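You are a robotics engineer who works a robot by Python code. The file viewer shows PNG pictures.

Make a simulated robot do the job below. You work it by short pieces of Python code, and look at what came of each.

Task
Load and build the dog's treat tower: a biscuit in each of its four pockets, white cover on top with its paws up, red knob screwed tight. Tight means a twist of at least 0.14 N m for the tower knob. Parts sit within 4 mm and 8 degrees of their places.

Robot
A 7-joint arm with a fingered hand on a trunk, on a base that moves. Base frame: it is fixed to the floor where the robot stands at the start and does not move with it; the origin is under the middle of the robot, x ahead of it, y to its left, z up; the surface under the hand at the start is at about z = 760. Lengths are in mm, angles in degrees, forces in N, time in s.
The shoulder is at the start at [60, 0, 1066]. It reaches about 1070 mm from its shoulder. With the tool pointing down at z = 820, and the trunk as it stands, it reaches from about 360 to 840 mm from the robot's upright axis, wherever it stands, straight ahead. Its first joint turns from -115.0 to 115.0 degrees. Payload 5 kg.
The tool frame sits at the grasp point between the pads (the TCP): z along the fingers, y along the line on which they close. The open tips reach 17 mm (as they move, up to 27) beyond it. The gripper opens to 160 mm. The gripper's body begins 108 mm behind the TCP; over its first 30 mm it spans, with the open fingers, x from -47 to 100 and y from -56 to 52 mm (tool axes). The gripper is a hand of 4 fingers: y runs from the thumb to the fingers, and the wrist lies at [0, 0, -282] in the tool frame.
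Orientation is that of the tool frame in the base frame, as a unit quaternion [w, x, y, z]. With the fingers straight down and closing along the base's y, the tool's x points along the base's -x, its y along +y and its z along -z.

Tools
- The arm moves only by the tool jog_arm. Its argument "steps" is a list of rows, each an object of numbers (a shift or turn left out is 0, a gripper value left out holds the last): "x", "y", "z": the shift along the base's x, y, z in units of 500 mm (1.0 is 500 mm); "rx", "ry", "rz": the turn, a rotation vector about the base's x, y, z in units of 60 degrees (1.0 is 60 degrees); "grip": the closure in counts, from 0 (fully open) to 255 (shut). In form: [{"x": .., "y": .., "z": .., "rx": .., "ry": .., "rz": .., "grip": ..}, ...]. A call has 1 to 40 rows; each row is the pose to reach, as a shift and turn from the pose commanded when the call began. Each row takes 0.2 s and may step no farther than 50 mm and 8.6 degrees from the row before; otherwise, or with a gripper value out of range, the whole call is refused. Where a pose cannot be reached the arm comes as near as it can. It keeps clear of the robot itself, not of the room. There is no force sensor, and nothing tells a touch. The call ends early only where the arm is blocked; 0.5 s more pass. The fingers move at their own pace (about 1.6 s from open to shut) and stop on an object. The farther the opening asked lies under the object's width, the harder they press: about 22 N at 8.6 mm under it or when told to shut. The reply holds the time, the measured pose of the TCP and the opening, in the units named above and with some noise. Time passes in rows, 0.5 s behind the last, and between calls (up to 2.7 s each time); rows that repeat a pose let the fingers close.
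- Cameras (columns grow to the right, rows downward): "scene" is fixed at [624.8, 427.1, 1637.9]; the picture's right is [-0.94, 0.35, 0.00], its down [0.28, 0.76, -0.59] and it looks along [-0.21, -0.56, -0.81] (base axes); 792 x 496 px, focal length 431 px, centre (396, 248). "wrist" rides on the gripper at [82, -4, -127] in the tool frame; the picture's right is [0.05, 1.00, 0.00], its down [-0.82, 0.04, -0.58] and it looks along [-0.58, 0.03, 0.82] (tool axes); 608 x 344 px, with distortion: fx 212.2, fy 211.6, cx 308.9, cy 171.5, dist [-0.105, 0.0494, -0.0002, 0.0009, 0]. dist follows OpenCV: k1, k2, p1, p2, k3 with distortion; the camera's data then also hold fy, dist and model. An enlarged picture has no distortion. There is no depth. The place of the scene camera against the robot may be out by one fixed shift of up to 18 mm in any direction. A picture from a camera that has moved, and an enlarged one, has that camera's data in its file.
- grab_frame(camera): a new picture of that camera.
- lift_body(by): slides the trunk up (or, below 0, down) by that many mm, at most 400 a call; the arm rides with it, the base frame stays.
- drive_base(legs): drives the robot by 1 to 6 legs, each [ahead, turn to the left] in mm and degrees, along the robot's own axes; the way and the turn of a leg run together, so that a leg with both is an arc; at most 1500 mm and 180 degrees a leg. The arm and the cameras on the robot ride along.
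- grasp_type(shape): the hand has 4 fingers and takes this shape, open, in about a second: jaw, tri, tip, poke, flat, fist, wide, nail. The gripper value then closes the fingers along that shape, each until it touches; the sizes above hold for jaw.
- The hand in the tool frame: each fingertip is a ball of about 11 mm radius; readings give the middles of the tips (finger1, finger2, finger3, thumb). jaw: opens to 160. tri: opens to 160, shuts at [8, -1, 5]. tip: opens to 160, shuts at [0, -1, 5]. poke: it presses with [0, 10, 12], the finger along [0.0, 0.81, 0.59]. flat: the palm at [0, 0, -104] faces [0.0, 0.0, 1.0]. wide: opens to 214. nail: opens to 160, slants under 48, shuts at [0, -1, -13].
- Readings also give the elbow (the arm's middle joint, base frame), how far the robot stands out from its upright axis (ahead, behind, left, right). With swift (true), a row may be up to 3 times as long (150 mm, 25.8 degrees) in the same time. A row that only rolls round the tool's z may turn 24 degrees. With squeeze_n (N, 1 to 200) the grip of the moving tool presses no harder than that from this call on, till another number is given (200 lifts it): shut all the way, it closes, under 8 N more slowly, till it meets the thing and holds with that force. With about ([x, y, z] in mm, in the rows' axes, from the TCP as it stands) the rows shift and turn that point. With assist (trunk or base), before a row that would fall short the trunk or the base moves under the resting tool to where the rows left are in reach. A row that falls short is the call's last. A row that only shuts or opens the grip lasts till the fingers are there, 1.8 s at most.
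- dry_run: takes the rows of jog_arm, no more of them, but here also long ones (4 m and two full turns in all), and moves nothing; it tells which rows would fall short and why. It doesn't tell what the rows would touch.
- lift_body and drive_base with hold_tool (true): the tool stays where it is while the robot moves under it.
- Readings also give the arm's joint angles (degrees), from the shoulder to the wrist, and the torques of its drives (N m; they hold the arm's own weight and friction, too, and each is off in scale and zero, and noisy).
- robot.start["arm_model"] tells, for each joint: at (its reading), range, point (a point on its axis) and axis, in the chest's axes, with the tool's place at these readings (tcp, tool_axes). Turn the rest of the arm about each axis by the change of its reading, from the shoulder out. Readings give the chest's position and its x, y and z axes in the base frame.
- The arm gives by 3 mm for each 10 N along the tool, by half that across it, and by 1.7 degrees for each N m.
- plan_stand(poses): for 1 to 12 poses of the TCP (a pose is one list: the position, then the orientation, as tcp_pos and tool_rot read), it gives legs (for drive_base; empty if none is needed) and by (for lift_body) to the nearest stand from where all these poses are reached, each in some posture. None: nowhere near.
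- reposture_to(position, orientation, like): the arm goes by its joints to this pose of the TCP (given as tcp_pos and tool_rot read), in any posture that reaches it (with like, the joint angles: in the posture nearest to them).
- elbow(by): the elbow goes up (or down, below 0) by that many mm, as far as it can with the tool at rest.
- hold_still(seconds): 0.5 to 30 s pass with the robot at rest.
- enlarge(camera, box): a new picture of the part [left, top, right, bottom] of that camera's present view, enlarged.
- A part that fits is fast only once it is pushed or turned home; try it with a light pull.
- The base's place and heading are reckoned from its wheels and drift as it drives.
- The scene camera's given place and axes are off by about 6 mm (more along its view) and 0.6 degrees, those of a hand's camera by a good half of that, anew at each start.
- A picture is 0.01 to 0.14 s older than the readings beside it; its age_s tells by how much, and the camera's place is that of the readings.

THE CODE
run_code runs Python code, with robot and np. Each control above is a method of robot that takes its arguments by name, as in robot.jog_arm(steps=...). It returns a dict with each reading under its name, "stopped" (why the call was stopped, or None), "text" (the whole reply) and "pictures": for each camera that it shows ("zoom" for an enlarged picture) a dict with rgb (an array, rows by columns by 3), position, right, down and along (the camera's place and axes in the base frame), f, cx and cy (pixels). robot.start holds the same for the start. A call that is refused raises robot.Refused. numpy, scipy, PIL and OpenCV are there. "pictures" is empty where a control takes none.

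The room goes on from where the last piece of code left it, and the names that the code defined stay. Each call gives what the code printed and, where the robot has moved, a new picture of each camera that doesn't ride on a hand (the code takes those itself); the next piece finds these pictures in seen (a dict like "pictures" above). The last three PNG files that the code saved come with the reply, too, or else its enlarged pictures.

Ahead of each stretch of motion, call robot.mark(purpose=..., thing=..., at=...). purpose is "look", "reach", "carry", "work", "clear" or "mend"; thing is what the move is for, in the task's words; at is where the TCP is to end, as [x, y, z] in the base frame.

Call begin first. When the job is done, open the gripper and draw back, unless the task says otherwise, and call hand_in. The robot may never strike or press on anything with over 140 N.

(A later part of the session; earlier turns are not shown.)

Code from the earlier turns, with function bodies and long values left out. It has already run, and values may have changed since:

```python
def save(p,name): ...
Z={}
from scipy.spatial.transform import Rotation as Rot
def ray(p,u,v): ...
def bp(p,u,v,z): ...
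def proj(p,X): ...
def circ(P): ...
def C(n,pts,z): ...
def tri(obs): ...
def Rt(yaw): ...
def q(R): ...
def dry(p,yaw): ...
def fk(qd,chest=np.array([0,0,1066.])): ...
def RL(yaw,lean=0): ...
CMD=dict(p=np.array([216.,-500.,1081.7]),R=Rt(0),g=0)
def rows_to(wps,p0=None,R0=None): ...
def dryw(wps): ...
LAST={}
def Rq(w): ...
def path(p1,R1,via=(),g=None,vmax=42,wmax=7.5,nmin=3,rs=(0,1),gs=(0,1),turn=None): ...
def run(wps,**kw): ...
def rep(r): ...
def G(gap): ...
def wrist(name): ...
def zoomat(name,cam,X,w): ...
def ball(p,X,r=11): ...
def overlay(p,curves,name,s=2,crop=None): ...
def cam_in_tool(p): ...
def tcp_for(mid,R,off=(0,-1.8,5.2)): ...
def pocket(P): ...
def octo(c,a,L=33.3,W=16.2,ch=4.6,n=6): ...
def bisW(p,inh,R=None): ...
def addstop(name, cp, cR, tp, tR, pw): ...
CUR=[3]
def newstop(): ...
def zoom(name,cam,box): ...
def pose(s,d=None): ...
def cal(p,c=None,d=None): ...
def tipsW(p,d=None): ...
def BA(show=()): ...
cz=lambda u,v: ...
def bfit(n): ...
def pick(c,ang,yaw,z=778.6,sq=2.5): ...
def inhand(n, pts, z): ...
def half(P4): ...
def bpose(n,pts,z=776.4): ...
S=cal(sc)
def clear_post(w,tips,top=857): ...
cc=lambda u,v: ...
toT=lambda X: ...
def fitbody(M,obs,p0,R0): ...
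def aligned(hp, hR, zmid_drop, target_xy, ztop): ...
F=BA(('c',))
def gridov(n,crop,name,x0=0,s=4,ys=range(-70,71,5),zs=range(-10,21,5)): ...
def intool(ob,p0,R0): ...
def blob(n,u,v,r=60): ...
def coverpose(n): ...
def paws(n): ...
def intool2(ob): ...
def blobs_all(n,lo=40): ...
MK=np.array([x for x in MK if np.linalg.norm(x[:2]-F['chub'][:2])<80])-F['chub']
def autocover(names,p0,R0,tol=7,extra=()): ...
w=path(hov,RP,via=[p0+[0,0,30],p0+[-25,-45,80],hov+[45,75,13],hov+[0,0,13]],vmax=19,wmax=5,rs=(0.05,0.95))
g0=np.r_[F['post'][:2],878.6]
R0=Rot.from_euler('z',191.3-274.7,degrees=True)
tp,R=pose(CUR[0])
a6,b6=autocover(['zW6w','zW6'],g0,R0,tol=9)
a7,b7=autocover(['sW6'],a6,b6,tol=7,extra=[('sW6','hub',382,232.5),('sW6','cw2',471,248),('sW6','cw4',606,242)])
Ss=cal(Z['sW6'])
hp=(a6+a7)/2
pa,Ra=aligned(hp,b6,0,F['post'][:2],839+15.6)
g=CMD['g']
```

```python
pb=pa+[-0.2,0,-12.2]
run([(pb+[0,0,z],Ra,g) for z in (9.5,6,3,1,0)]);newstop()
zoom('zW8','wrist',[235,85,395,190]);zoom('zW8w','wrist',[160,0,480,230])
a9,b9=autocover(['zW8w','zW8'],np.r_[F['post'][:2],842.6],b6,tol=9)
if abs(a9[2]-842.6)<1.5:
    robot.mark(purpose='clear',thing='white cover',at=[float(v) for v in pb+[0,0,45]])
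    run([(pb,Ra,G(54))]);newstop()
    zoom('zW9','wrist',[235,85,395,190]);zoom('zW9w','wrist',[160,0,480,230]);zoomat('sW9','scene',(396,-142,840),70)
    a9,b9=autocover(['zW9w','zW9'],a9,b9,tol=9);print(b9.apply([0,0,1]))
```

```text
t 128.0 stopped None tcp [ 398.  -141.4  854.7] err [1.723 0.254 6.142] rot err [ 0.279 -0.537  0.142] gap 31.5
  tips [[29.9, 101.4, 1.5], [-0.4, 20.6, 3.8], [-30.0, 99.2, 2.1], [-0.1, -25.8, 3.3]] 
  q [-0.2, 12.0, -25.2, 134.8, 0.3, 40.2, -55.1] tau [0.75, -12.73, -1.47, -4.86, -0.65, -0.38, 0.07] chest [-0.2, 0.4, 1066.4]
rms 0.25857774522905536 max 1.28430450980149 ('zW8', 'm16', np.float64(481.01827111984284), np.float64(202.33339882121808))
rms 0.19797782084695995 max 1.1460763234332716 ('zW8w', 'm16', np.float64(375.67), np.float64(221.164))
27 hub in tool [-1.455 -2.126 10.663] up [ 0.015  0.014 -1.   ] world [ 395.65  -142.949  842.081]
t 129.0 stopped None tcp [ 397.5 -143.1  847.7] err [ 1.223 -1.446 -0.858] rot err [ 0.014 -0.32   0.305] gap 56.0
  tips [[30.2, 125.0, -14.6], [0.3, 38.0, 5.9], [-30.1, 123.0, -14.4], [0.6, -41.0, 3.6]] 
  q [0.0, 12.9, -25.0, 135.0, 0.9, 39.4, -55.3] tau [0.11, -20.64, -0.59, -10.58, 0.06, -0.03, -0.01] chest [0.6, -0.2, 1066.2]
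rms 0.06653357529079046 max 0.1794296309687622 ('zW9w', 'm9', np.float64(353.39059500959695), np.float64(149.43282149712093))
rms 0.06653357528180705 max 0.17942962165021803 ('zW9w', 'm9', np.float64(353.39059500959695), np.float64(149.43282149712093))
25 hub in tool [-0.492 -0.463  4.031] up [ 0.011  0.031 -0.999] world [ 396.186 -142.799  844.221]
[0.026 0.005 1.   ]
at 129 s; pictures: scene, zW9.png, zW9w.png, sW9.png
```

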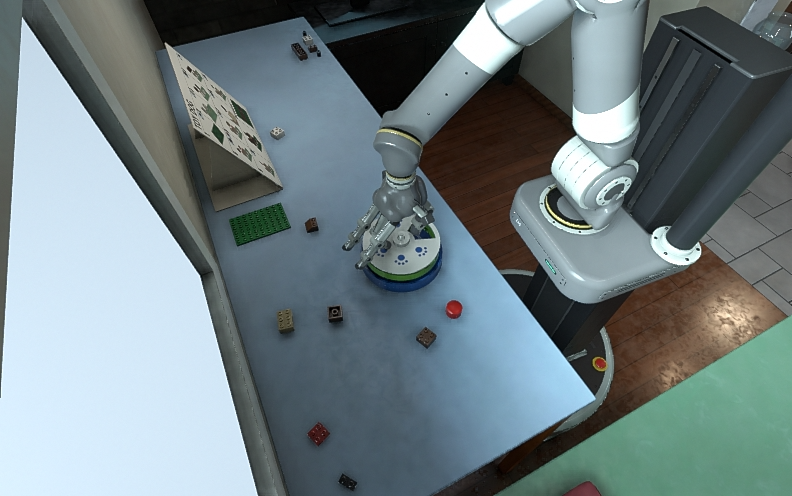

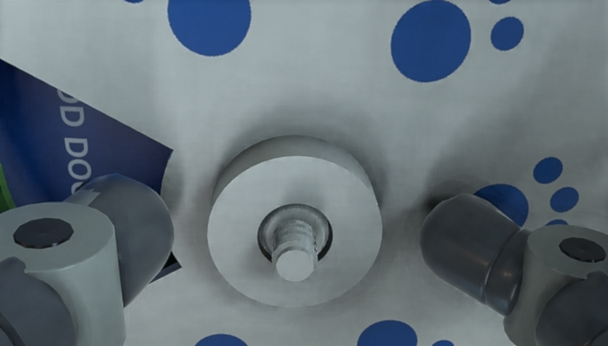

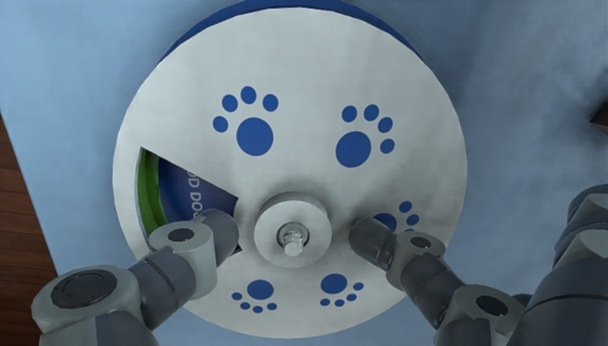

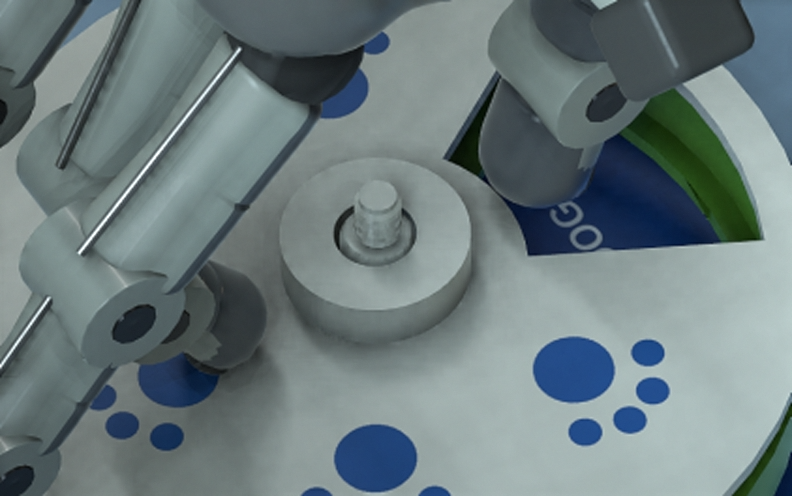

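```python
p=zoom('sTrunk','scene',[490,165,730,320]);p=cal(p)
for z in (900,930,960): print(z,[bp(S,u,v,z).round() for u,v in [(512,205),(517,188),(585,292),(600,296),(550,250)]])
print('j1 centre',[proj(S,[60,0,z]) for z in (900,930,966)])
print('edge',[bp(S,u,v,762.5).round() for u,v in [(595,400),(500,278),(450,210)]])
kn=cal(Z['knob']);kw=cal(Z['zKnob']);kw0=cal(Z['wknob'])
for z in (781,783,785,787): print(z,circ([bp(kn,u,v,z) for u,v in [(286,215),(400,120),(521,228),(410,325),(310,285),(490,292)]]),circ([bp(kw,u,v,z) for u,v in [(199,226),(302,172),(404,226),(235,187),(370,187),(215,254),(388,254)]]))
for z in (762,763): print('bot',circ([bp(kn,u,v,z) for u,v in [(274,290),(310,358),(395,393),(488,350)]]),circ([bp(kw,u,v,z) for u,v in [(204,100),(240,66),(300,54),(360,66),(395,100)]]))
save(Z['zW8'],'zW8.png')
```

```text
900 [array([141., -98., 900.]), array([ 102., -141.,  900.]), array([124., 157., 900.]), array([102., 176., 900.]), array([131.,  44., 900.])]
930 [array([160., -76., 930.]), array([ 123., -118.,  930.]), array([144., 169., 930.]), array([123., 186., 930.]), array([151.,  60., 930.])]
960 [array([180., -54., 960.]), array([144., -94., 960.]), array([164., 180., 960.]), array([144., 197., 960.]), array([171.,  76., 960.])]
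j1 centre [array([[566.575, 225.672]]), array([[570.822, 216.77 ]]), array([[576.219, 205.461]])]
edge [array([163., 322., 762.]), array([197.,  -1., 762.]), array([ 216., -243.,  762.])]
781 (array([339.429,  39.703]), np.float64(17.985017318844367), np.float64(0.4523241990848703)) (array([338.834,  46.394]), np.float64(17.99378936547022), np.float64(0.24184218640967714))
783 (array([340.089,  40.634]), np.float64(17.94305561527224), np.float64(0.45126885987502874)) (array([339.849,  42.838]), np.float64(17.792928022768063), np.float64(0.2391425468142323))
785 (array([340.749,  41.565]), np.float64(17.901093911694854), np.float64(0.4502135206706157)) (array([340.864,  39.282]), np.float64(17.592066680072435), np.float64(0.23644290721025385))
787 (array([341.409,  42.496]), np.float64(17.859132208124873), np.float64(0.44915818145853237)) (array([341.879,  35.725]), np.float64(17.391205337371225), np.float64(0.23374326761336306))
bot (array([340.017,  41.017]), np.float64(18.01998657785127), np.float64(0.11015248261975685)) (array([340.339,  41.017]), np.float64(17.801310591215536), np.float64(0.054136960801674405))
bot (array([340.339,  41.471]), np.float64(17.999420770987612), np.float64(0.11002676806256062)) (array([340.79 ,  39.437]), np.float64(17.71148041947766), np.float64(0.05386377122648511))
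at 129 s; pictures: sTrunk.png, zW8.png
```

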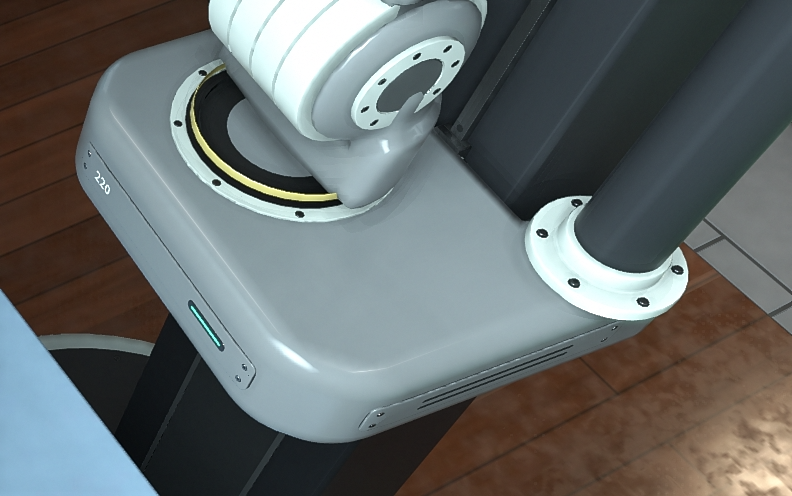

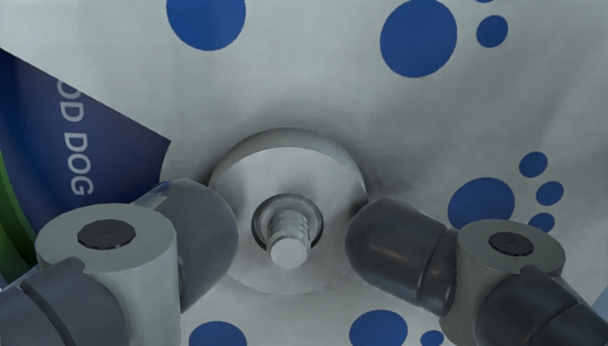

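```python
p=cal(Z['sTrunk'])
for u,v in [(77,172),(180,335),(262,428),(330,442)]:
    print([bp(p,u,v,z).round() for z in (870,890,910,930)])
print([bp(p,u,v,960).round() for u,v in [(100,125),(200,265),(275,350)]])
KN=np.array([340.2,41.2,783.7])
RK=RL(368,0)
pK=np.r_[KN[:2],781.3]-RK.apply([9.5,0,0])
w=path(pK+[0,0,145],RK,via=[CMD['p']+[0,0,75]],rs=(0.12,1),wmax=8.4)
print(len(w),dryw(w));print(np.array([a for a,_,_ in w]).round())
```

```text
[array([146., -83., 870.]), array([159., -70., 890.]), array([171., -56., 910.]), array([183., -43., 930.])]
[array([154.,  67., 870.]), array([167.,  77., 890.]), array([179.,  86., 910.]), array([191.,  96., 930.])]
[array([145., 147., 870.]), array([157., 155., 890.]), array([170., 162., 910.]), array([182., 170., 930.])]
[array([111., 171., 870.]), array([124., 178., 890.]), array([137., 185., 910.]), array([151., 192., 930.])]
[array([167., -53., 960.]), array([170.,  71., 960.]), array([163., 140., 960.])]
17 every row is in reach
fingertips at the last pose, as now bent (base frame): [[303.0, 162.0, 941.0], [345.0, 80.0, 920.0], [362.0, 168.0, 940.0], [356.0, 2.0, 922.0]]
[[ 396. -142.  850.]
 [ 396. -141.  856.]
 [ 396. -139.  865.]
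 [ 394. -134.  876.]
 [ 392. -123.  889.]
 [ 388. -108.  899.]
 [ 384.  -91.  907.]
 [ 379.  -74.  913.]
 [ 375.  -56.  917.]
 [ 370.  -38.  920.]
 [ 366.  -20.  923.]
 [ 361.   -2.  924.]
 [ 357.   14.  925.]
 [ 354.   26.  926.]
 [ 351.   35.  926.]
 [ 350.   41.  926.]
 [ 350.   43.  926.]]
at 129 s; pictures: scene
```

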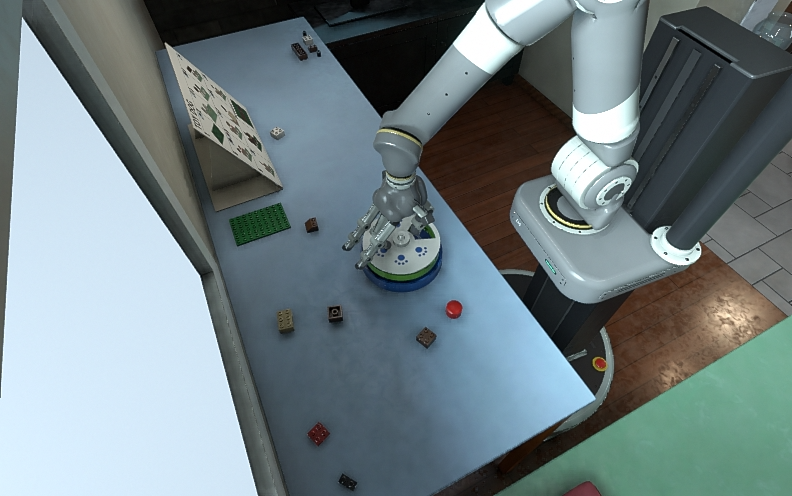

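```python
robot.mark(purpose='reach',thing='red knob',at=[float(v) for v in pK])
run(w)
r=robot.grasp_type(shape='tri');LAST.update(r);CMD['g']=0
r=robot.lift_body(by=-100);LAST.update(r);CMD['p']=CMD['p']+[0,0,-100];rep(r);newstop()
zoom('zK','wrist',[255,75,375,160]);zoomat('sK','scene',(340,41,790),70);wrist('wK');Z['wK'].update(cam='wrist',stop=CUR[0])
print(dryw([(pK,RK)]))
```

```text
t 132.7 stopped None tcp [349.4  42.8 925. ] err [-0.208  0.278 -1.3  ] rot err [-0.229 -0.016 -0.09 ] gap 54.8
  tips [[30.2, 125.0, -14.6], [0.3, 38.0, 5.9], [-29.8, 123.3, -12.8], [-0.4, -39.9, 4.3]] 
  q [-19.0, -8.3, -9.8, 142.6, -16.3, 53.0, -101.0] tau [0.17, -11.02, 0.28, -13.34, 0.16, 0.08, -0.04] chest [0.4, -0.0, 1066.3]
t 135.4 stopped None tcp [350.9  43.3 829.9] err [1.292 0.778 3.6  ] rot err [-1.339 -0.553 -0.204] gap 159.8
  tips [[30.1, 90.6, 5.6], [0.7, 91.1, 6.1], [-29.8, 123.3, -12.8], [-0.1, -94.3, 3.2]] 
  q [-20.5, -8.6, -10.2, 142.5, -18.0, 53.4, -98.8] tau [0.8, -8.54, -0.53, -10.21, 0.09, -0.03, -0.03] chest [-1.0, 0.8, 966.7]
every row is in reach
fingertips at the last pose, as now bent (base frame): [[307.0, 129.0, 775.0], [337.0, 133.0, 775.0], [362.0, 169.0, 794.0], [363.0, -50.0, 778.0]]
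at 135 s; pictures: scene, zK.png, sK.png, wK.png
```

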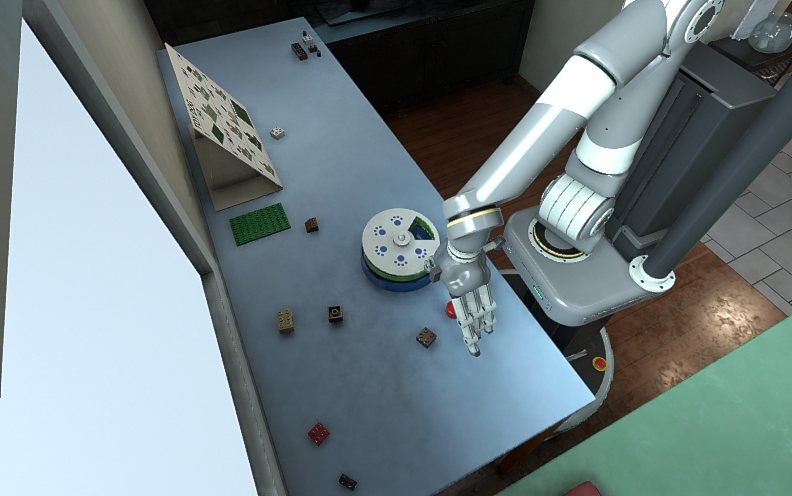

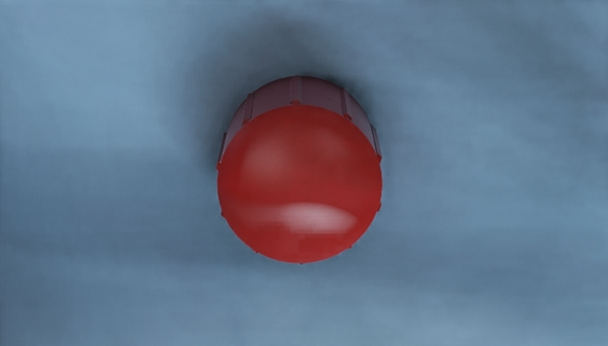

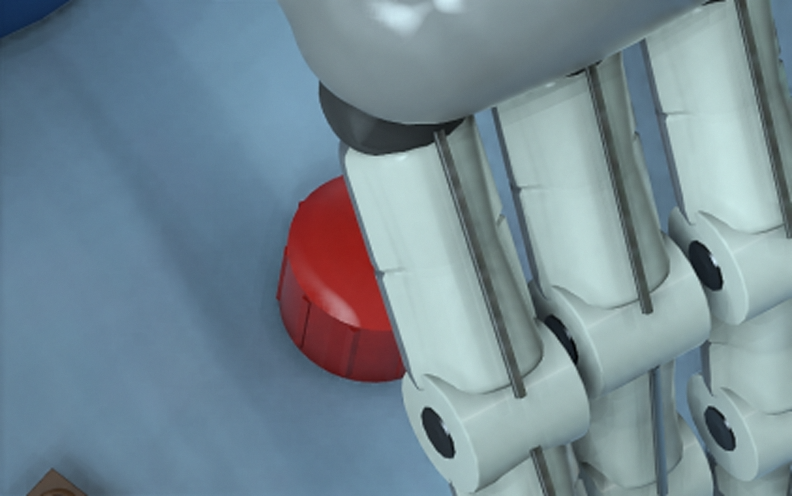

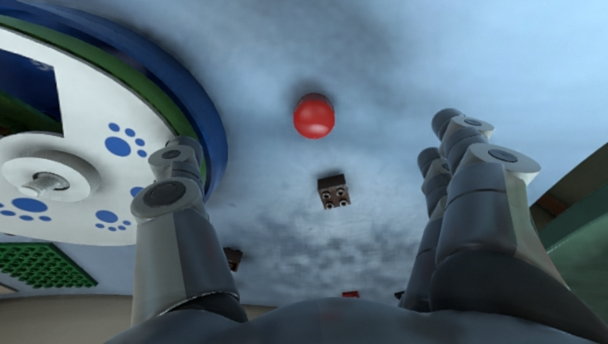

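```python
zoom('sTw','scene',[345,200,465,300]);zoom('zTw','wrist',[0,20,260,250]);zoom('sPost4','scene',[378,229,426,260])
```

```text
at 135 s; pictures: sTw.png, zTw.png, sPost4.png
```

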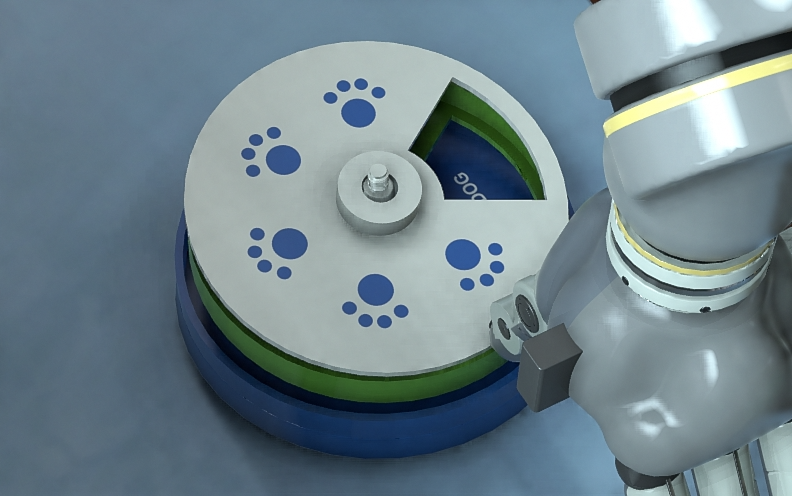

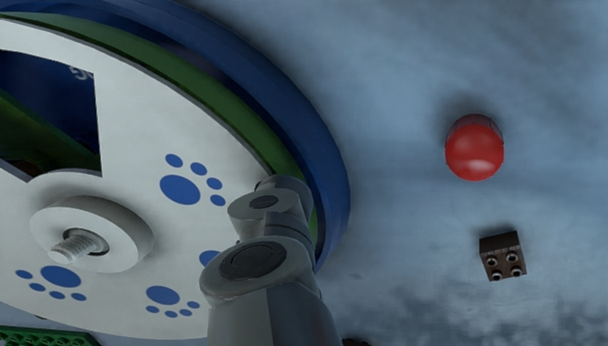

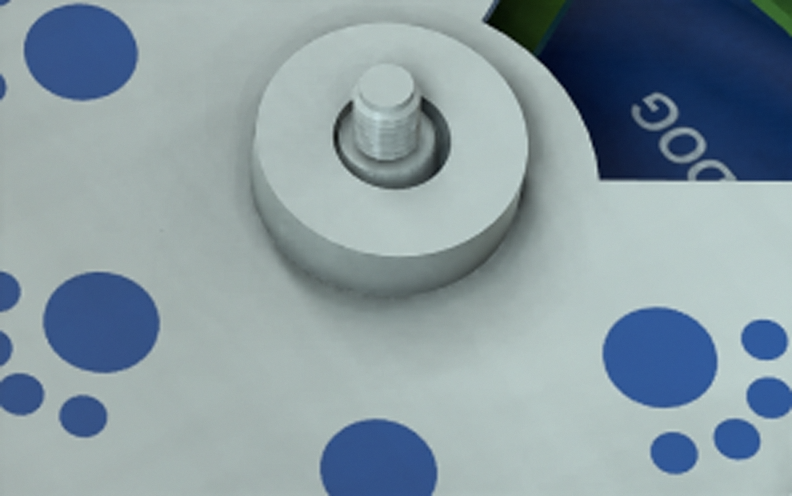

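```python
robot.mark(purpose='mend',thing='white cover',at=[float(v) for v in CMD['p']+[0,0,16]])
p0=CMD['p'].copy()
run([(p0+[0,1,7],RK,0),(p0+[0,1,14],RK,0),(p0+[0,1,17],RK,0),(p0+[0,1,17],RK,G(52))],squeeze_n=22)
robot.mark(purpose='reach',thing='red knob',at=[float(v) for v in pK])
run(path(pK+[0,0,28],RK,vmax=14));newstop()
zoom('zK2','wrist',[255,90,375,175]);zoom('sTw2','scene',[345,200,465,300])
```

```text
t 139.0 stopped None tcp [349.1  44.2 842.7] err [-0.508  0.678 -0.6  ] rot err [-0.106 -0.122 -0.204] gap 50.1
  tips [[29.5, 35.3, 6.3], [-0.2, 35.9, 5.8], [-29.6, 120.0, -10.3], [0.2, -38.1, 4.2]] 
  q [-20.3, -10.4, -10.7, 141.5, -17.9, 56.8, -101.3] tau [0.16, -10.86, 0.44, -13.4, 0.14, 0.08, -0.05] chest [-0.8, 0.6, 966.6]
t 140.3 stopped None tcp [350.3  42.8 808.9] err [ 0.692  0.278 -0.4  ] rot err [-0.106 -0.122 -0.204] gap 51.9
  tips [[30.2, 35.6, 5.8], [0.2, 35.3, 6.4], [-31.0, 121.4, -10.4], [-0.2, -39.5, 4.0]] 
  q [-20.2, -6.2, -11.2, 143.8, -15.0, 49.1, -100.1] tau [-0.32, -13.26, 0.11, -11.82, -0.03, 0.01, -0.03] chest [-0.7, 0.6, 966.6]
at 140 s; pictures: scene, zK2.png, sTw2.png
```

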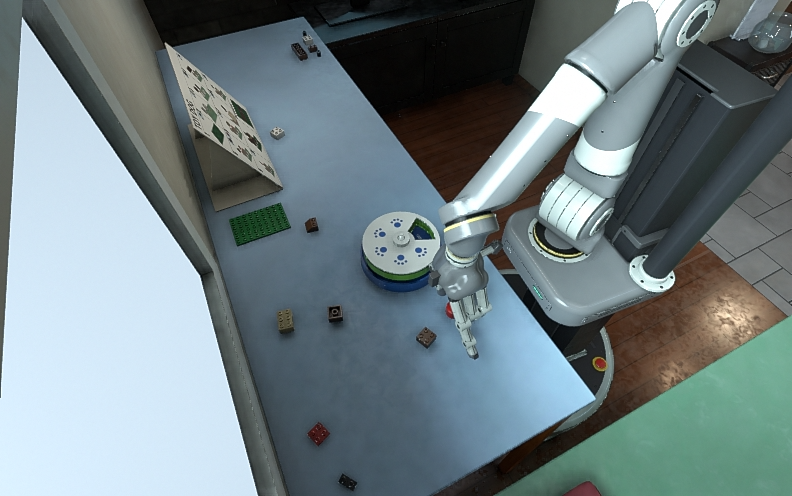

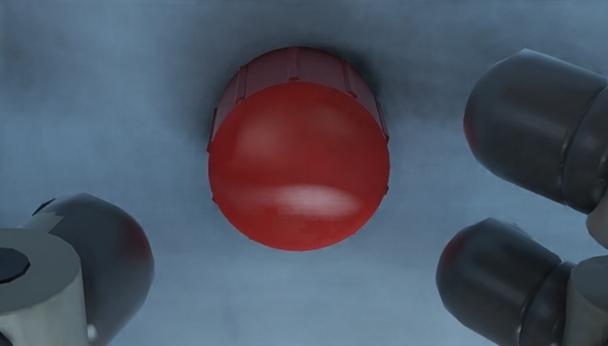

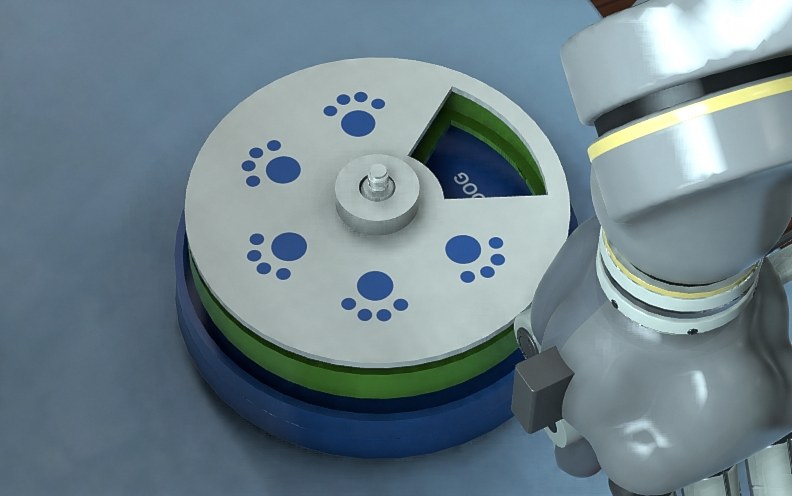

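```python
def redmask(n):
    im=np.asarray(Z[n]['rgb']).astype(float);return (im[...,0]>1.35*im[...,2])&(im[...,0]>1.35*im[...,1])&(im[...,0]>25)
p=cal(Z['zK2']);c=circ([bp(p,u,v,783.7) for u,v in [(208,165),(390,168),(299,82),(300,251),(240,105),(358,103),(236,228),(362,230)]]);print(c)
off=pose(CUR[0])[0]-CMD['p'];print(off)
ctw,cRw=autocover(['sTw2'],np.r_[F['post'][:2],843],Rot.from_euler('z',191.3-274.7,degrees=True),tol=9,extra=[('sTw2','cw2',445,199),('sTw2','cw4',548,195),('sTw2','cw3',454,87)]);print(cRw.apply([0,0,1]))
assert np.linalg.norm(c[0]-KN[:2])<2.5
pK=np.r_[c[0],781.4]-RK.apply([9.5,0,0])-np.r_[off[:2],0]
print(dryw([(pK,RK)]))
```

```text
(array([340.175,  41.551]), np.float64(17.88822453779887), np.float64(0.322767348279946))
[ 0.229  0.09  -0.561]
rms 0.14366396627645103 max 0.816999247647098 ('sTw2', 'cw3', 454, 87)
rms 0.14366395881903946 max 0.816999242722462 ('sTw2', 'cw3', 454, 87)
28 hub in tool [ -21.342 -189.85   -35.058] up [-0.001 -0.001 -1.   ] world [ 396.795 -142.476  844.3  ]
[-0.001  0.001  1.   ]
every row is in reach
fingertips at the last pose, as now bent (base frame): [[315.0, 74.0, 775.0], [344.0, 79.0, 775.0], [362.0, 167.0, 792.0], [355.0, 4.0, 777.0]]
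at 140 s; pictures: scene
```

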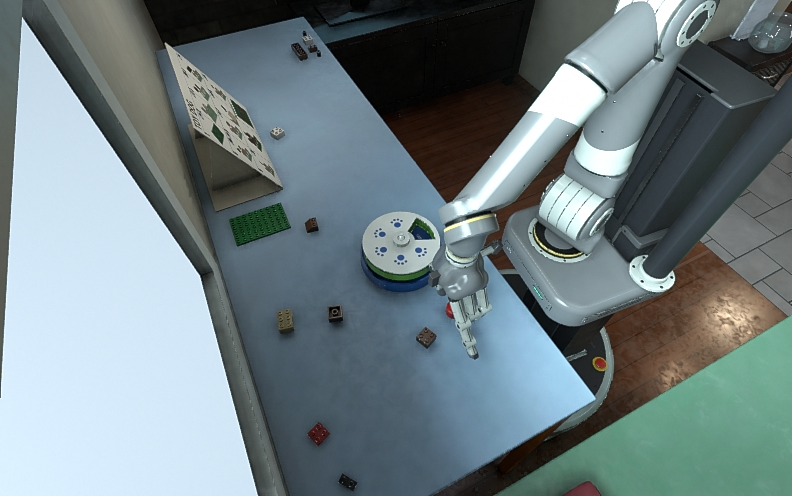

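```python
w=path(pK,RK,vmax=11)
run(w+[(pK,RK,CMD['g']),(pK,RK,255),(pK,RK,255),(pK,RK,255),(pK,RK,255)],squeeze_n=8);newstop()
zoom('zK3','wrist',[255,105,375,190])
```

```text
t 143.6 stopped None tcp [349.8  42.3 780.7] err [ 0.446 -0.483 -0.7  ] rot err [-0.106 -0.122 -0.204] gap 24.2
  tips [[29.7, 17.5, 6.2], [1.1, 23.6, 5.3], [-29.5, 113.1, -5.7], [0.5, -25.5, 3.7]] 
  q [-20.2, -2.1, -11.4, 145.4, -12.0, 42.5, -99.3] tau [-0.09, -14.34, -0.08, -11.29, 0.05, 0.09, -0.06] chest [-0.8, 0.5, 966.6]
at 144 s; pictures: scene, zK3.png
```

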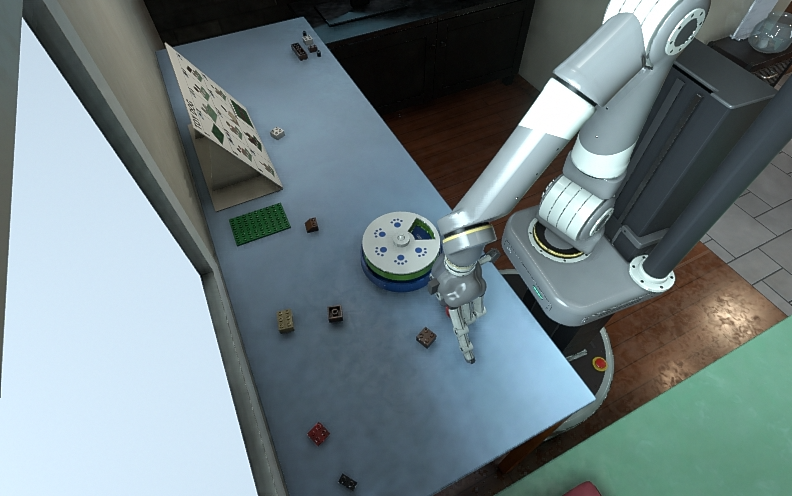

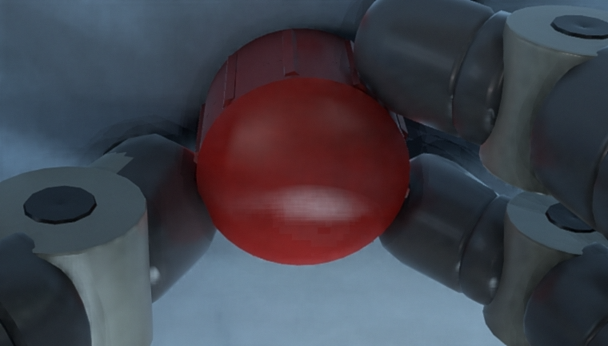

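```python
p=cal(Z['zK3']);tp,R=pose(p['stop'])
c=circ([bp(p,u,v,783.7) for u,v in [(196,168),(409,166),(300,77),(300,265),(232,101),(372,100),(235,243),(368,243)]]);print(c)
inK=R.inv().apply(np.r_[c[0],783.7]-tp);print(inK)
RS=RL(382,0)
hov=np.r_[F['post'][:2],856.8+5+21.3]-RS.apply(inK)
p0=CMD['p']
w=path(hov,RS,via=[p0+[0,0,55],p0+[5,-10,122],hov+[-15,60,16],hov+[0,0,16]],vmax=28,rs=(0.2,0.9))
seat=np.r_[F['post'][:2],847+21.3]
turn=[(seat-RL(y).apply(inK),RL(y)) for y in range(382,55,-25)]
print(len(w),dryw(w+turn));print(np.array([np.r_[a+b.apply(inK)-[0,0,21.3],np.linalg.norm((a+b.apply([0,-38,0])-F['post'])[:2])] for a,b,_ in w]).round())
```

```text
(array([339.699,  41.647]), np.float64(17.907427545099075), np.float64(0.15868375351935882))
[10.051  0.228 -2.306]
16 every row is in reach
fingertips at the last pose, as now bent (base frame): [[371.0, -149.0, 860.0], [382.0, -121.0, 860.0], [324.0, -47.0, 871.0], [424.0, -148.0, 862.0]]
[[ 339.   42.  765.  153.]
 [ 339.   42.  773.  153.]
 [ 340.   41.  787.  153.]
 [ 340.   41.  806.  152.]
 [ 341.   39.  831.  150.]
 [ 343.   35.  857.  146.]
 [ 349.   18.  875.  128.]
 [ 357.   -7.  881.  103.]
 [ 365.  -32.  881.   77.]
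 [ 373.  -58.  879.   51.]
 [ 381.  -83.  878.   27.]
 [ 388. -107.  878.   15.]
 [ 392. -126.  877.   25.]
 [ 395. -138.  872.   36.]
 [ 396. -142.  865.   39.]
 [ 396. -142.  862.   40.]]
at 144 s; pictures: scene
```

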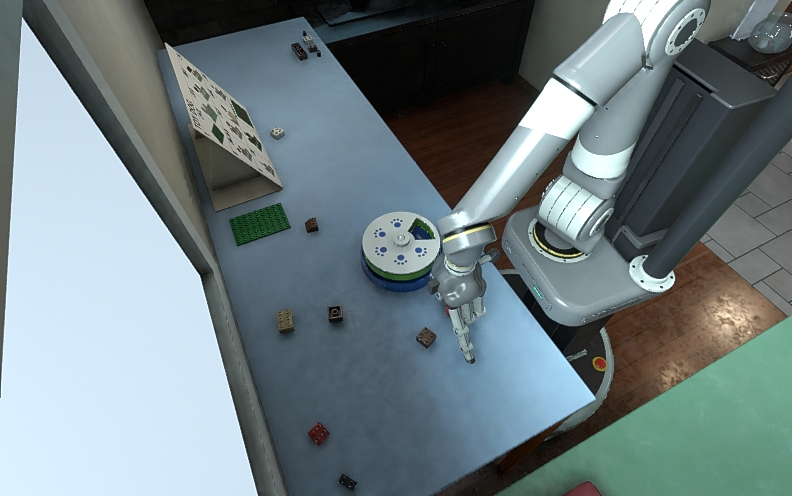

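```python
robot.mark(purpose='carry',thing='red knob',at=[float(v) for v in hov-[0,0,12]])
run(w);newstop()
zoom('zS','wrist',[255,105,375,190]);zoom('zSw','wrist',[160,0,480,230]);zoomat('sS','scene',(396,-142,865),70)
```

```text
t 147.2 stopped None tcp [ 406.1 -137.6  878.6] err [ 0.309  1.167 -2.194] rot err [-0.247  0.069 -0.324] gap 24.3
  tips [[29.7, 17.5, 6.2], [1.1, 23.6, 5.3], [-30.1, 106.1, -1.2], [0.5, -25.5, 3.7]] 
  q [-10.4, -2.0, -31.6, 126.8, -18.9, 64.3, -149.5] tau [-0.7, -15.65, 0.43, -13.54, -0.05, 0.01, 0.08] chest [-0.6, 0.5, 966.6]
at 147 s; pictures: scene, zS.png, zSw.png, sS.png
```

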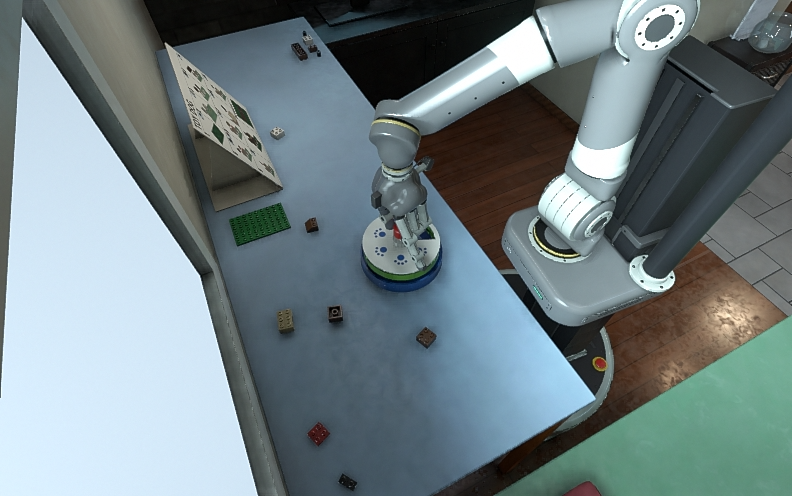

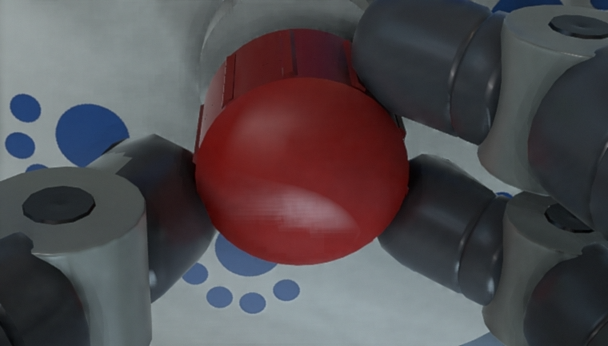

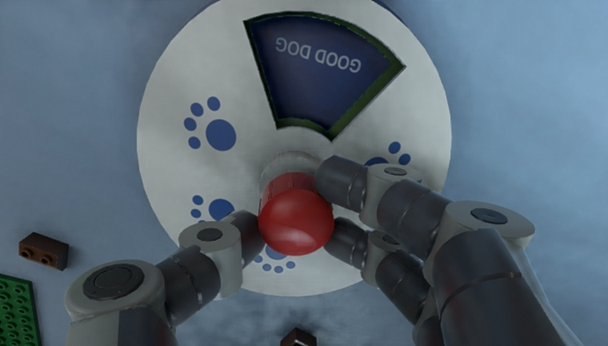

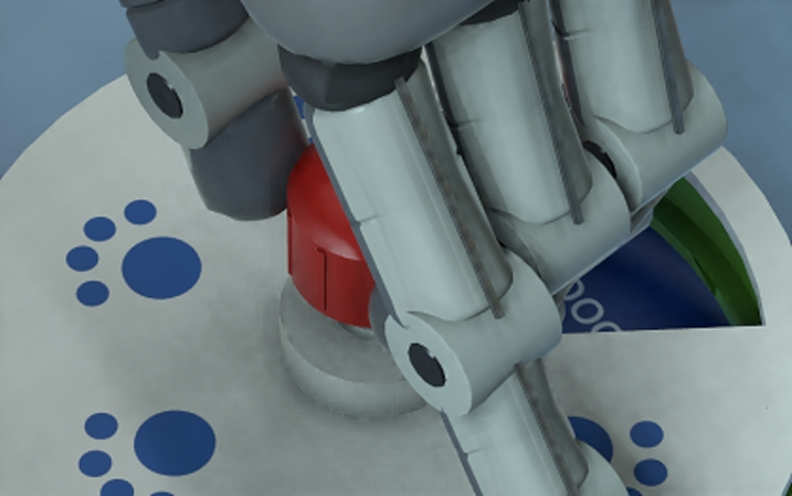

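```python
tp,R=pose(CUR[0]);print('off',tp-CMD['p'])
a,b=autocover(['zSw','zS'],ctw,cRw,tol=7,extra=[('zSw','cw3',243,22),('zSw','cw4',406,66),('zSw','cw1',277,129),('zSw','cw2',332,141)]);print(b.apply([0,0,1]))
St=cal(Z['sTw2'])
hubS=circ([bp(St,u,v,843.5) for u,v in [(335,187),(418,187),(377,154),(376,221)]]);print('scene hub',hubS,'post',bp(St,378,169,856.8))
a2,b2=autocover(['sS'],ctw,cRw,tol=7,extra=[('sS','cw4',764,326)]);print(a2)
# scene fit with the cover held level at a known height
def levelfit(n,z):
    p=cal(Z[n]);P=proj(p,ctw+cRw.apply(MK));B=blobs_all(n);A=[];M=[]
    for i,uv in enumerate(P):
        d=[np.linalg.norm(x[0]-uv) for x in B];j=int(np.argmin(d))
        if d[j]<4: A.append(bp(p,*B[j][0],z)[:2]);M.append(MK[i][:2])
    A=np.array(A);M=np.array(M);a_,b_=A-A.mean(0),M-M.mean(0);ang=np.arctan2((b_[:,0]*a_[:,1]-b_[:,1]*a_[:,0]).sum(),(a_*b_).sum())
    return A.mean(0)-Rot.from_euler('z',ang).apply(np.r_[M.mean(0),0])[:2],np.degrees(ang),len(A)
for z in (831.5,832.5): print(z,levelfit('sTw2',z))
Ss=cal(Z['sS']);kz=tp[2]+2.3-21.3
print('knob (scene, bottom edge)',kz,[np.linalg.norm(bp(Ss,u,v,kz)[:2]-(tp+R.apply(inK))[:2]) for u,v in [(291,277),(303,299),(327,317),(360,327)]])
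print('knob centre',tp+R.apply(inK))
```

```text
off [ 0.011  0.605 -1.272]
rms 0.31231758047311653 max 1.205607307720223 ('zSw', 'cw2', 332, 141)
rms 0.31231756664735977 max 1.2056069935622098 ('zSw', 'cw2', 332, 141)
24 hub in tool [11.003 -0.631 35.671] up [ 0.011 -0.008 -1.   ] world [ 395.843 -142.915  843.855]
[-0.008 -0.009  1.   ]
scene hub (array([ 396.788, -143.156]), np.float64(19.866618386984875), np.float64(0.25654694571925774)) post [ 396.    -143.188  856.8  ]
rms 0.06997077495648683 max 0.2076907736398406 ('sS', 'cw4', 764, 326)
rms 0.06997077325180122 max 0.20769042920054392 ('sS', 'cw4', 764, 326)
11 hub in tool [10.814 -1.538 36.97 ] up [ 0.002  0.003 -1.   ] world [ 396.356 -143.691  842.558]
[ 396.356 -143.691  842.558]
831.5 (array([ 396.435, -143.57 ]), np.float64(-83.29233774023679), 25)
832.5 (array([ 396.695, -142.852]), np.float64(-83.2923377402368), 25)
knob (scene, bottom edge) 860.5218716928886 [np.float64(18.329102857731662), np.float64(18.309054090130115), np.float64(17.995911591515394), np.float64(17.6464986900963)]
knob centre [ 396.38  -141.671  881.83 ]
at 147 s; pictures: none, as the robot has not moved
```

```python
ps=CMD['p']+[-0.4,-0.65,0]
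base_tau=np.array(LAST['joint torques'])
run([(ps-[0,0,z],RS,255) for z in (1.5,4,6.5,8.5,10)]);newstop()
zoom('zS2','wrist',[255,105,375,190]);zoom('zS2w','wrist',[160,0,480,230]);zoomat('sS2','scene',(396,-142,865),70)
def covtool(names,extra=()):
    return autocover(names,ctw+[-0.7,-0.3,-0.5],cRw,tol=7,extra=extra)
a,b=covtool(['zS2w','zS2'])
```

```text
t 148.5 stopped None tcp [ 405.8 -138.2  872. ] err [0.409 1.217 1.206] rot err [-0.112 -0.022 -0.212] gap 25.0
  tips [[29.6, 16.6, 6.5], [1.1, 23.6, 5.3], [-29.8, 106.2, -0.2], [0.5, -25.5, 3.7]] 
  q [-10.2, -1.4, -31.8, 127.4, -18.1, 62.9, -149.7] tau [0.64, -12.23, -0.32, -11.93, -0.71, -0.14, -0.08] chest [-0.9, 0.8, 966.7]
rms 0.4427402780642726 max 2.285002866196424 ('zS2w', 'm15', np.float64(217.75666666666666), np.float64(213.08666666666667))
rms 0.12856331435571433 max 0.5443568673568383 ('zS2w', 'm1', np.float64(409.0189873417722), np.float64(163.4240506329114))
18 hub in tool [ 9.967 -0.267 28.447] up [ 0.003 -0.001 -1.   ] world [ 396.221 -142.615  843.358]
at 149 s; pictures: scene, zS2.png, zS2w.png, sS2.png
```

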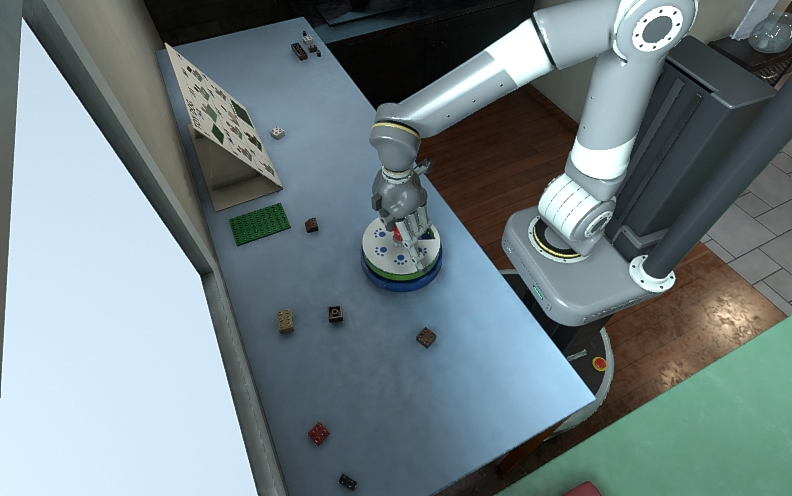

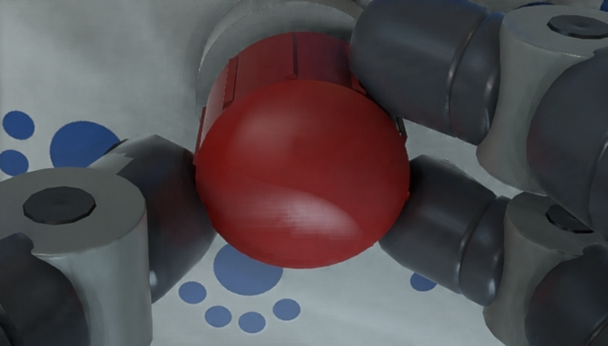

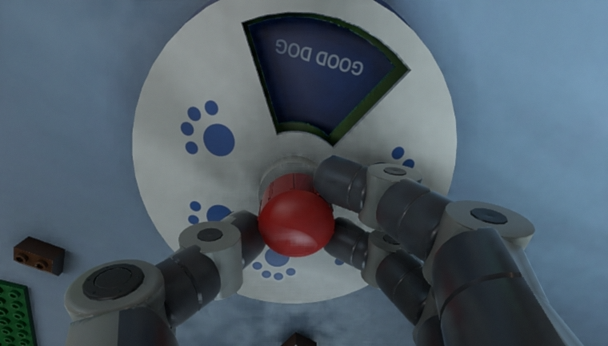

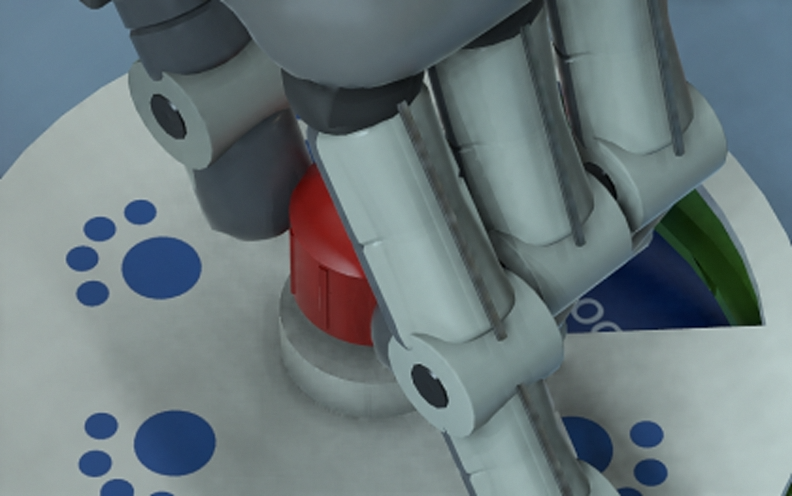

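```python
AXc=CMD['p']+RS.apply([inK[0],inK[1],0]);YAW=[382.0];print(AXc)
def turn(dy,dz=0,step=8.4,g=255,**kw):
    n=int(np.ceil(abs(dy)/step));y0=YAW[0];z0=CMD['p'][2];w=[]
    for i in range(1,n+1):
        y=y0+dy*i/n;R=RL(y);w.append((np.r_[AXc[:2],z0+dz*i/n]-R.apply([inK[0],inK[1],0]),R,g))
    r=run(w,**kw);YAW[0]=y0+dy;newstop();return r
robot.mark(purpose='work',thing='red knob',at=[float(AXc[0]),float(AXc[1]),864.0])
turn(-84,-0.5)
zoom('zS3','wrist',[255,105,375,190]);zoom('zS3w','wrist',[160,0,480,230]);zoomat('sS3','scene',(396,-142,865),70)
a,b=covtool(['zS3w','zS3'])
```

```text
[ 395.986 -142.971  870.794]
t 151.0 stopped None tcp [ 399.8 -151.3  870.2] err [-0.703  0.653 -0.094] rot err [-0.02  -0.255 -0.262] gap 25.4
  tips [[29.6, 16.6, 6.5], [1.1, 23.6, 5.3], [-29.9, 102.8, 1.5], [0.5, -25.5, 3.7]] 
  q [-6.9, -1.3, -30.6, 127.4, -17.8, 62.8, -67.9] tau [0.32, -12.74, 0.33, -12.03, 0.13, 0.21, -0.13] chest [-0.8, 0.5, 966.6]
rms 0.08462297354436822 max 0.24495847566617565 ('zS3w', 'm19', np.float64(311.59615384615387), np.float64(277.34615384615387))
rms 0.08462297381590213 max 0.24495850375240533 ('zS3w', 'm19', np.float64(311.59615384615387), np.float64(277.34615384615387))
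18 hub in tool [ 9.438  0.164 27.754] up [ 0.002 -0.002 -1.   ] world [ 395.997 -143.068  843.08 ]
at 151 s; pictures: scene, zS3.png, zS3w.png, sS3.png
```

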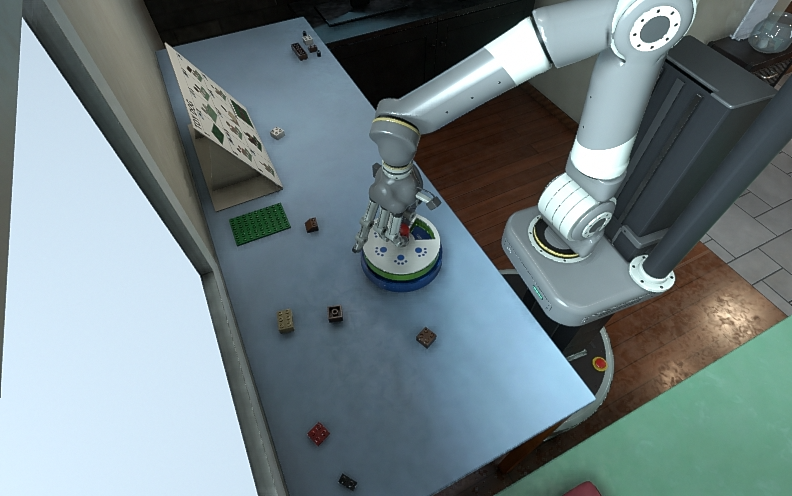

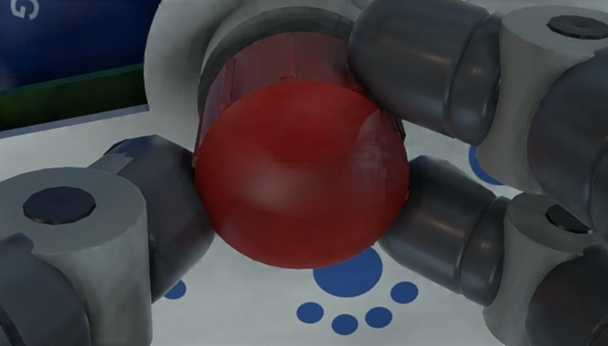

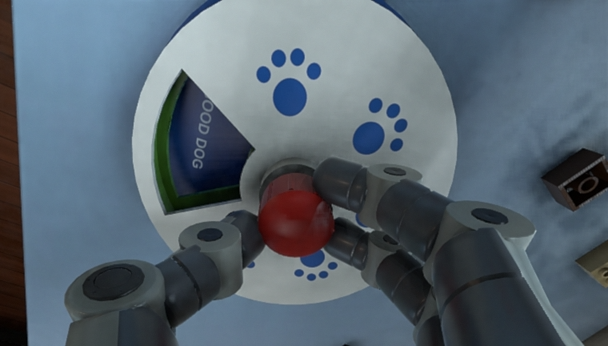

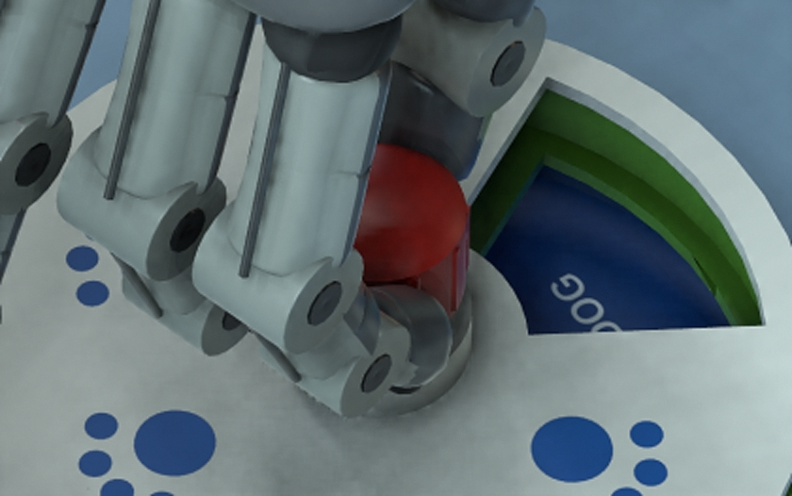

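```python
turn(-117,-1.0)
zoom('zS4','wrist',[255,105,375,190]);zoom('zS4w','wrist',[160,0,480,230]);zoomat('sS4','scene',(396,-142,865),70)
a,b=covtool(['zS4w','zS4'])
```

```text
t 154.3 stopped None tcp [ 386.1 -142.6  869.2] err [ 0.168  0.318 -0.094] rot err [ 0.118 -0.343 -0.198] gap 25.4
  tips [[29.6, 16.6, 6.5], [1.1, 23.6, 5.3], [-29.9, 102.8, 1.5], [0.5, -25.5, 3.7]] 
  q [-2.0, -3.9, -24.9, 130.2, -18.7, 62.1, 50.7] tau [-0.2, -13.85, -0.04, -12.61, -0.03, -0.23, -0.06] chest [-1.0, 0.6, 966.6]
rms 0.12740841627942623 max 0.5318851227755595 ('zS4w', 'm4', np.float64(201.59615384615384), np.float64(219.8653846153846))
rms 0.12740841635799366 max 0.531885124583313 ('zS4w', 'm4', np.float64(201.59615384615384), np.float64(219.8653846153846))
16 hub in tool [10.131  0.531 27.203] up [-0.019  0.005 -1.   ] world [ 396.238 -142.826  842.27 ]
at 154 s; pictures: scene, zS4.png, zS4w.png, sS4.png
```

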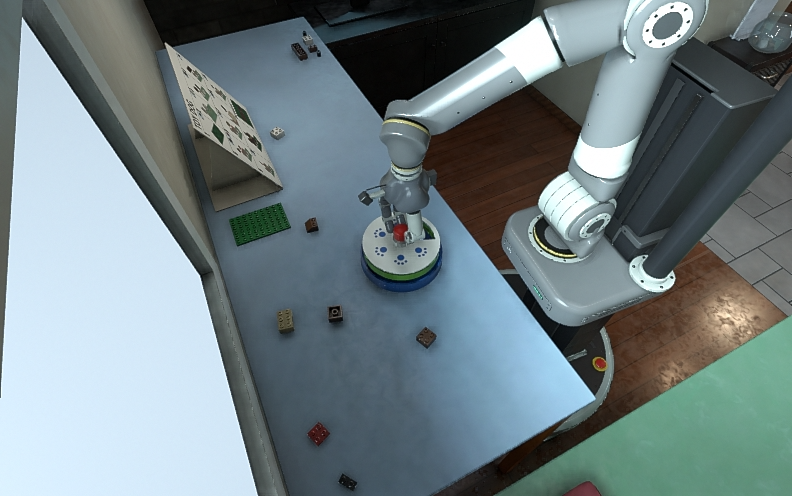

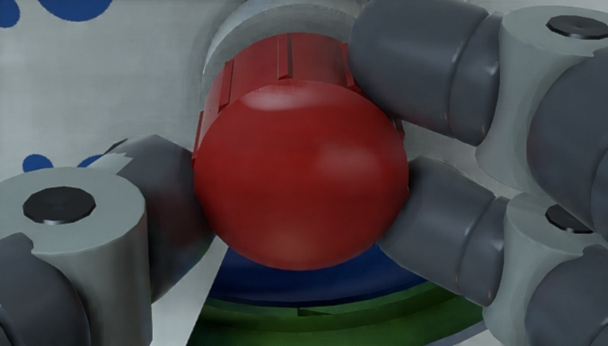

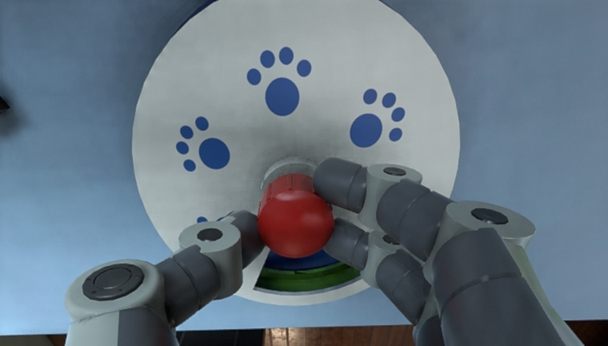

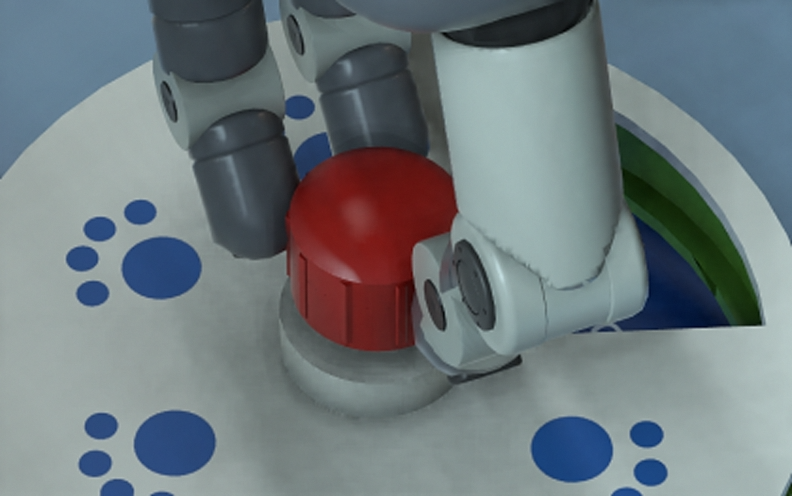

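```python
turn(-109,-0.7)
zoom('zS5','wrist',[255,105,375,190]);zoom('zS5w','wrist',[160,0,480,230]);zoomat('sS5','scene',(396,-142,865),70)
a,b=covtool(['zS5w','zS5'])
```

```text
t 157.3 stopped None tcp [ 398.5 -132.3  868.7] err [-0.809  1.182  0.106] rot err [-0.118 -0.227 -0.232] gap 25.6
  tips [[29.6, 16.6, 6.5], [-0.3, 23.9, 5.6], [-29.9, 102.8, 1.5], [0.5, -25.5, 3.7]] 
  q [2.6, -2.3, -18.5, 128.9, -17.7, 62.1, 160.9] tau [0.44, -14.49, 0.3, -12.35, -0.2, 0.0, 0.02] chest [-0.8, 0.5, 966.6]
rms 0.35029367050219656 max 1.695216107752264 ('zS5w', 'm9', np.float64(283.43501805054154), np.float64(262.3808664259928))
rms 0.06840319051160125 max 0.18950322644566098 ('zS5w', 'm6', np.float64(299.56779661016947), np.float64(273.83898305084745))
20 hub in tool [10.666 -0.482 25.399] up [ 0.005 -0.    -1.   ] world [ 396.299 -143.149  843.337]
at 157 s; pictures: scene, zS5.png, zS5w.png, sS5.png
```

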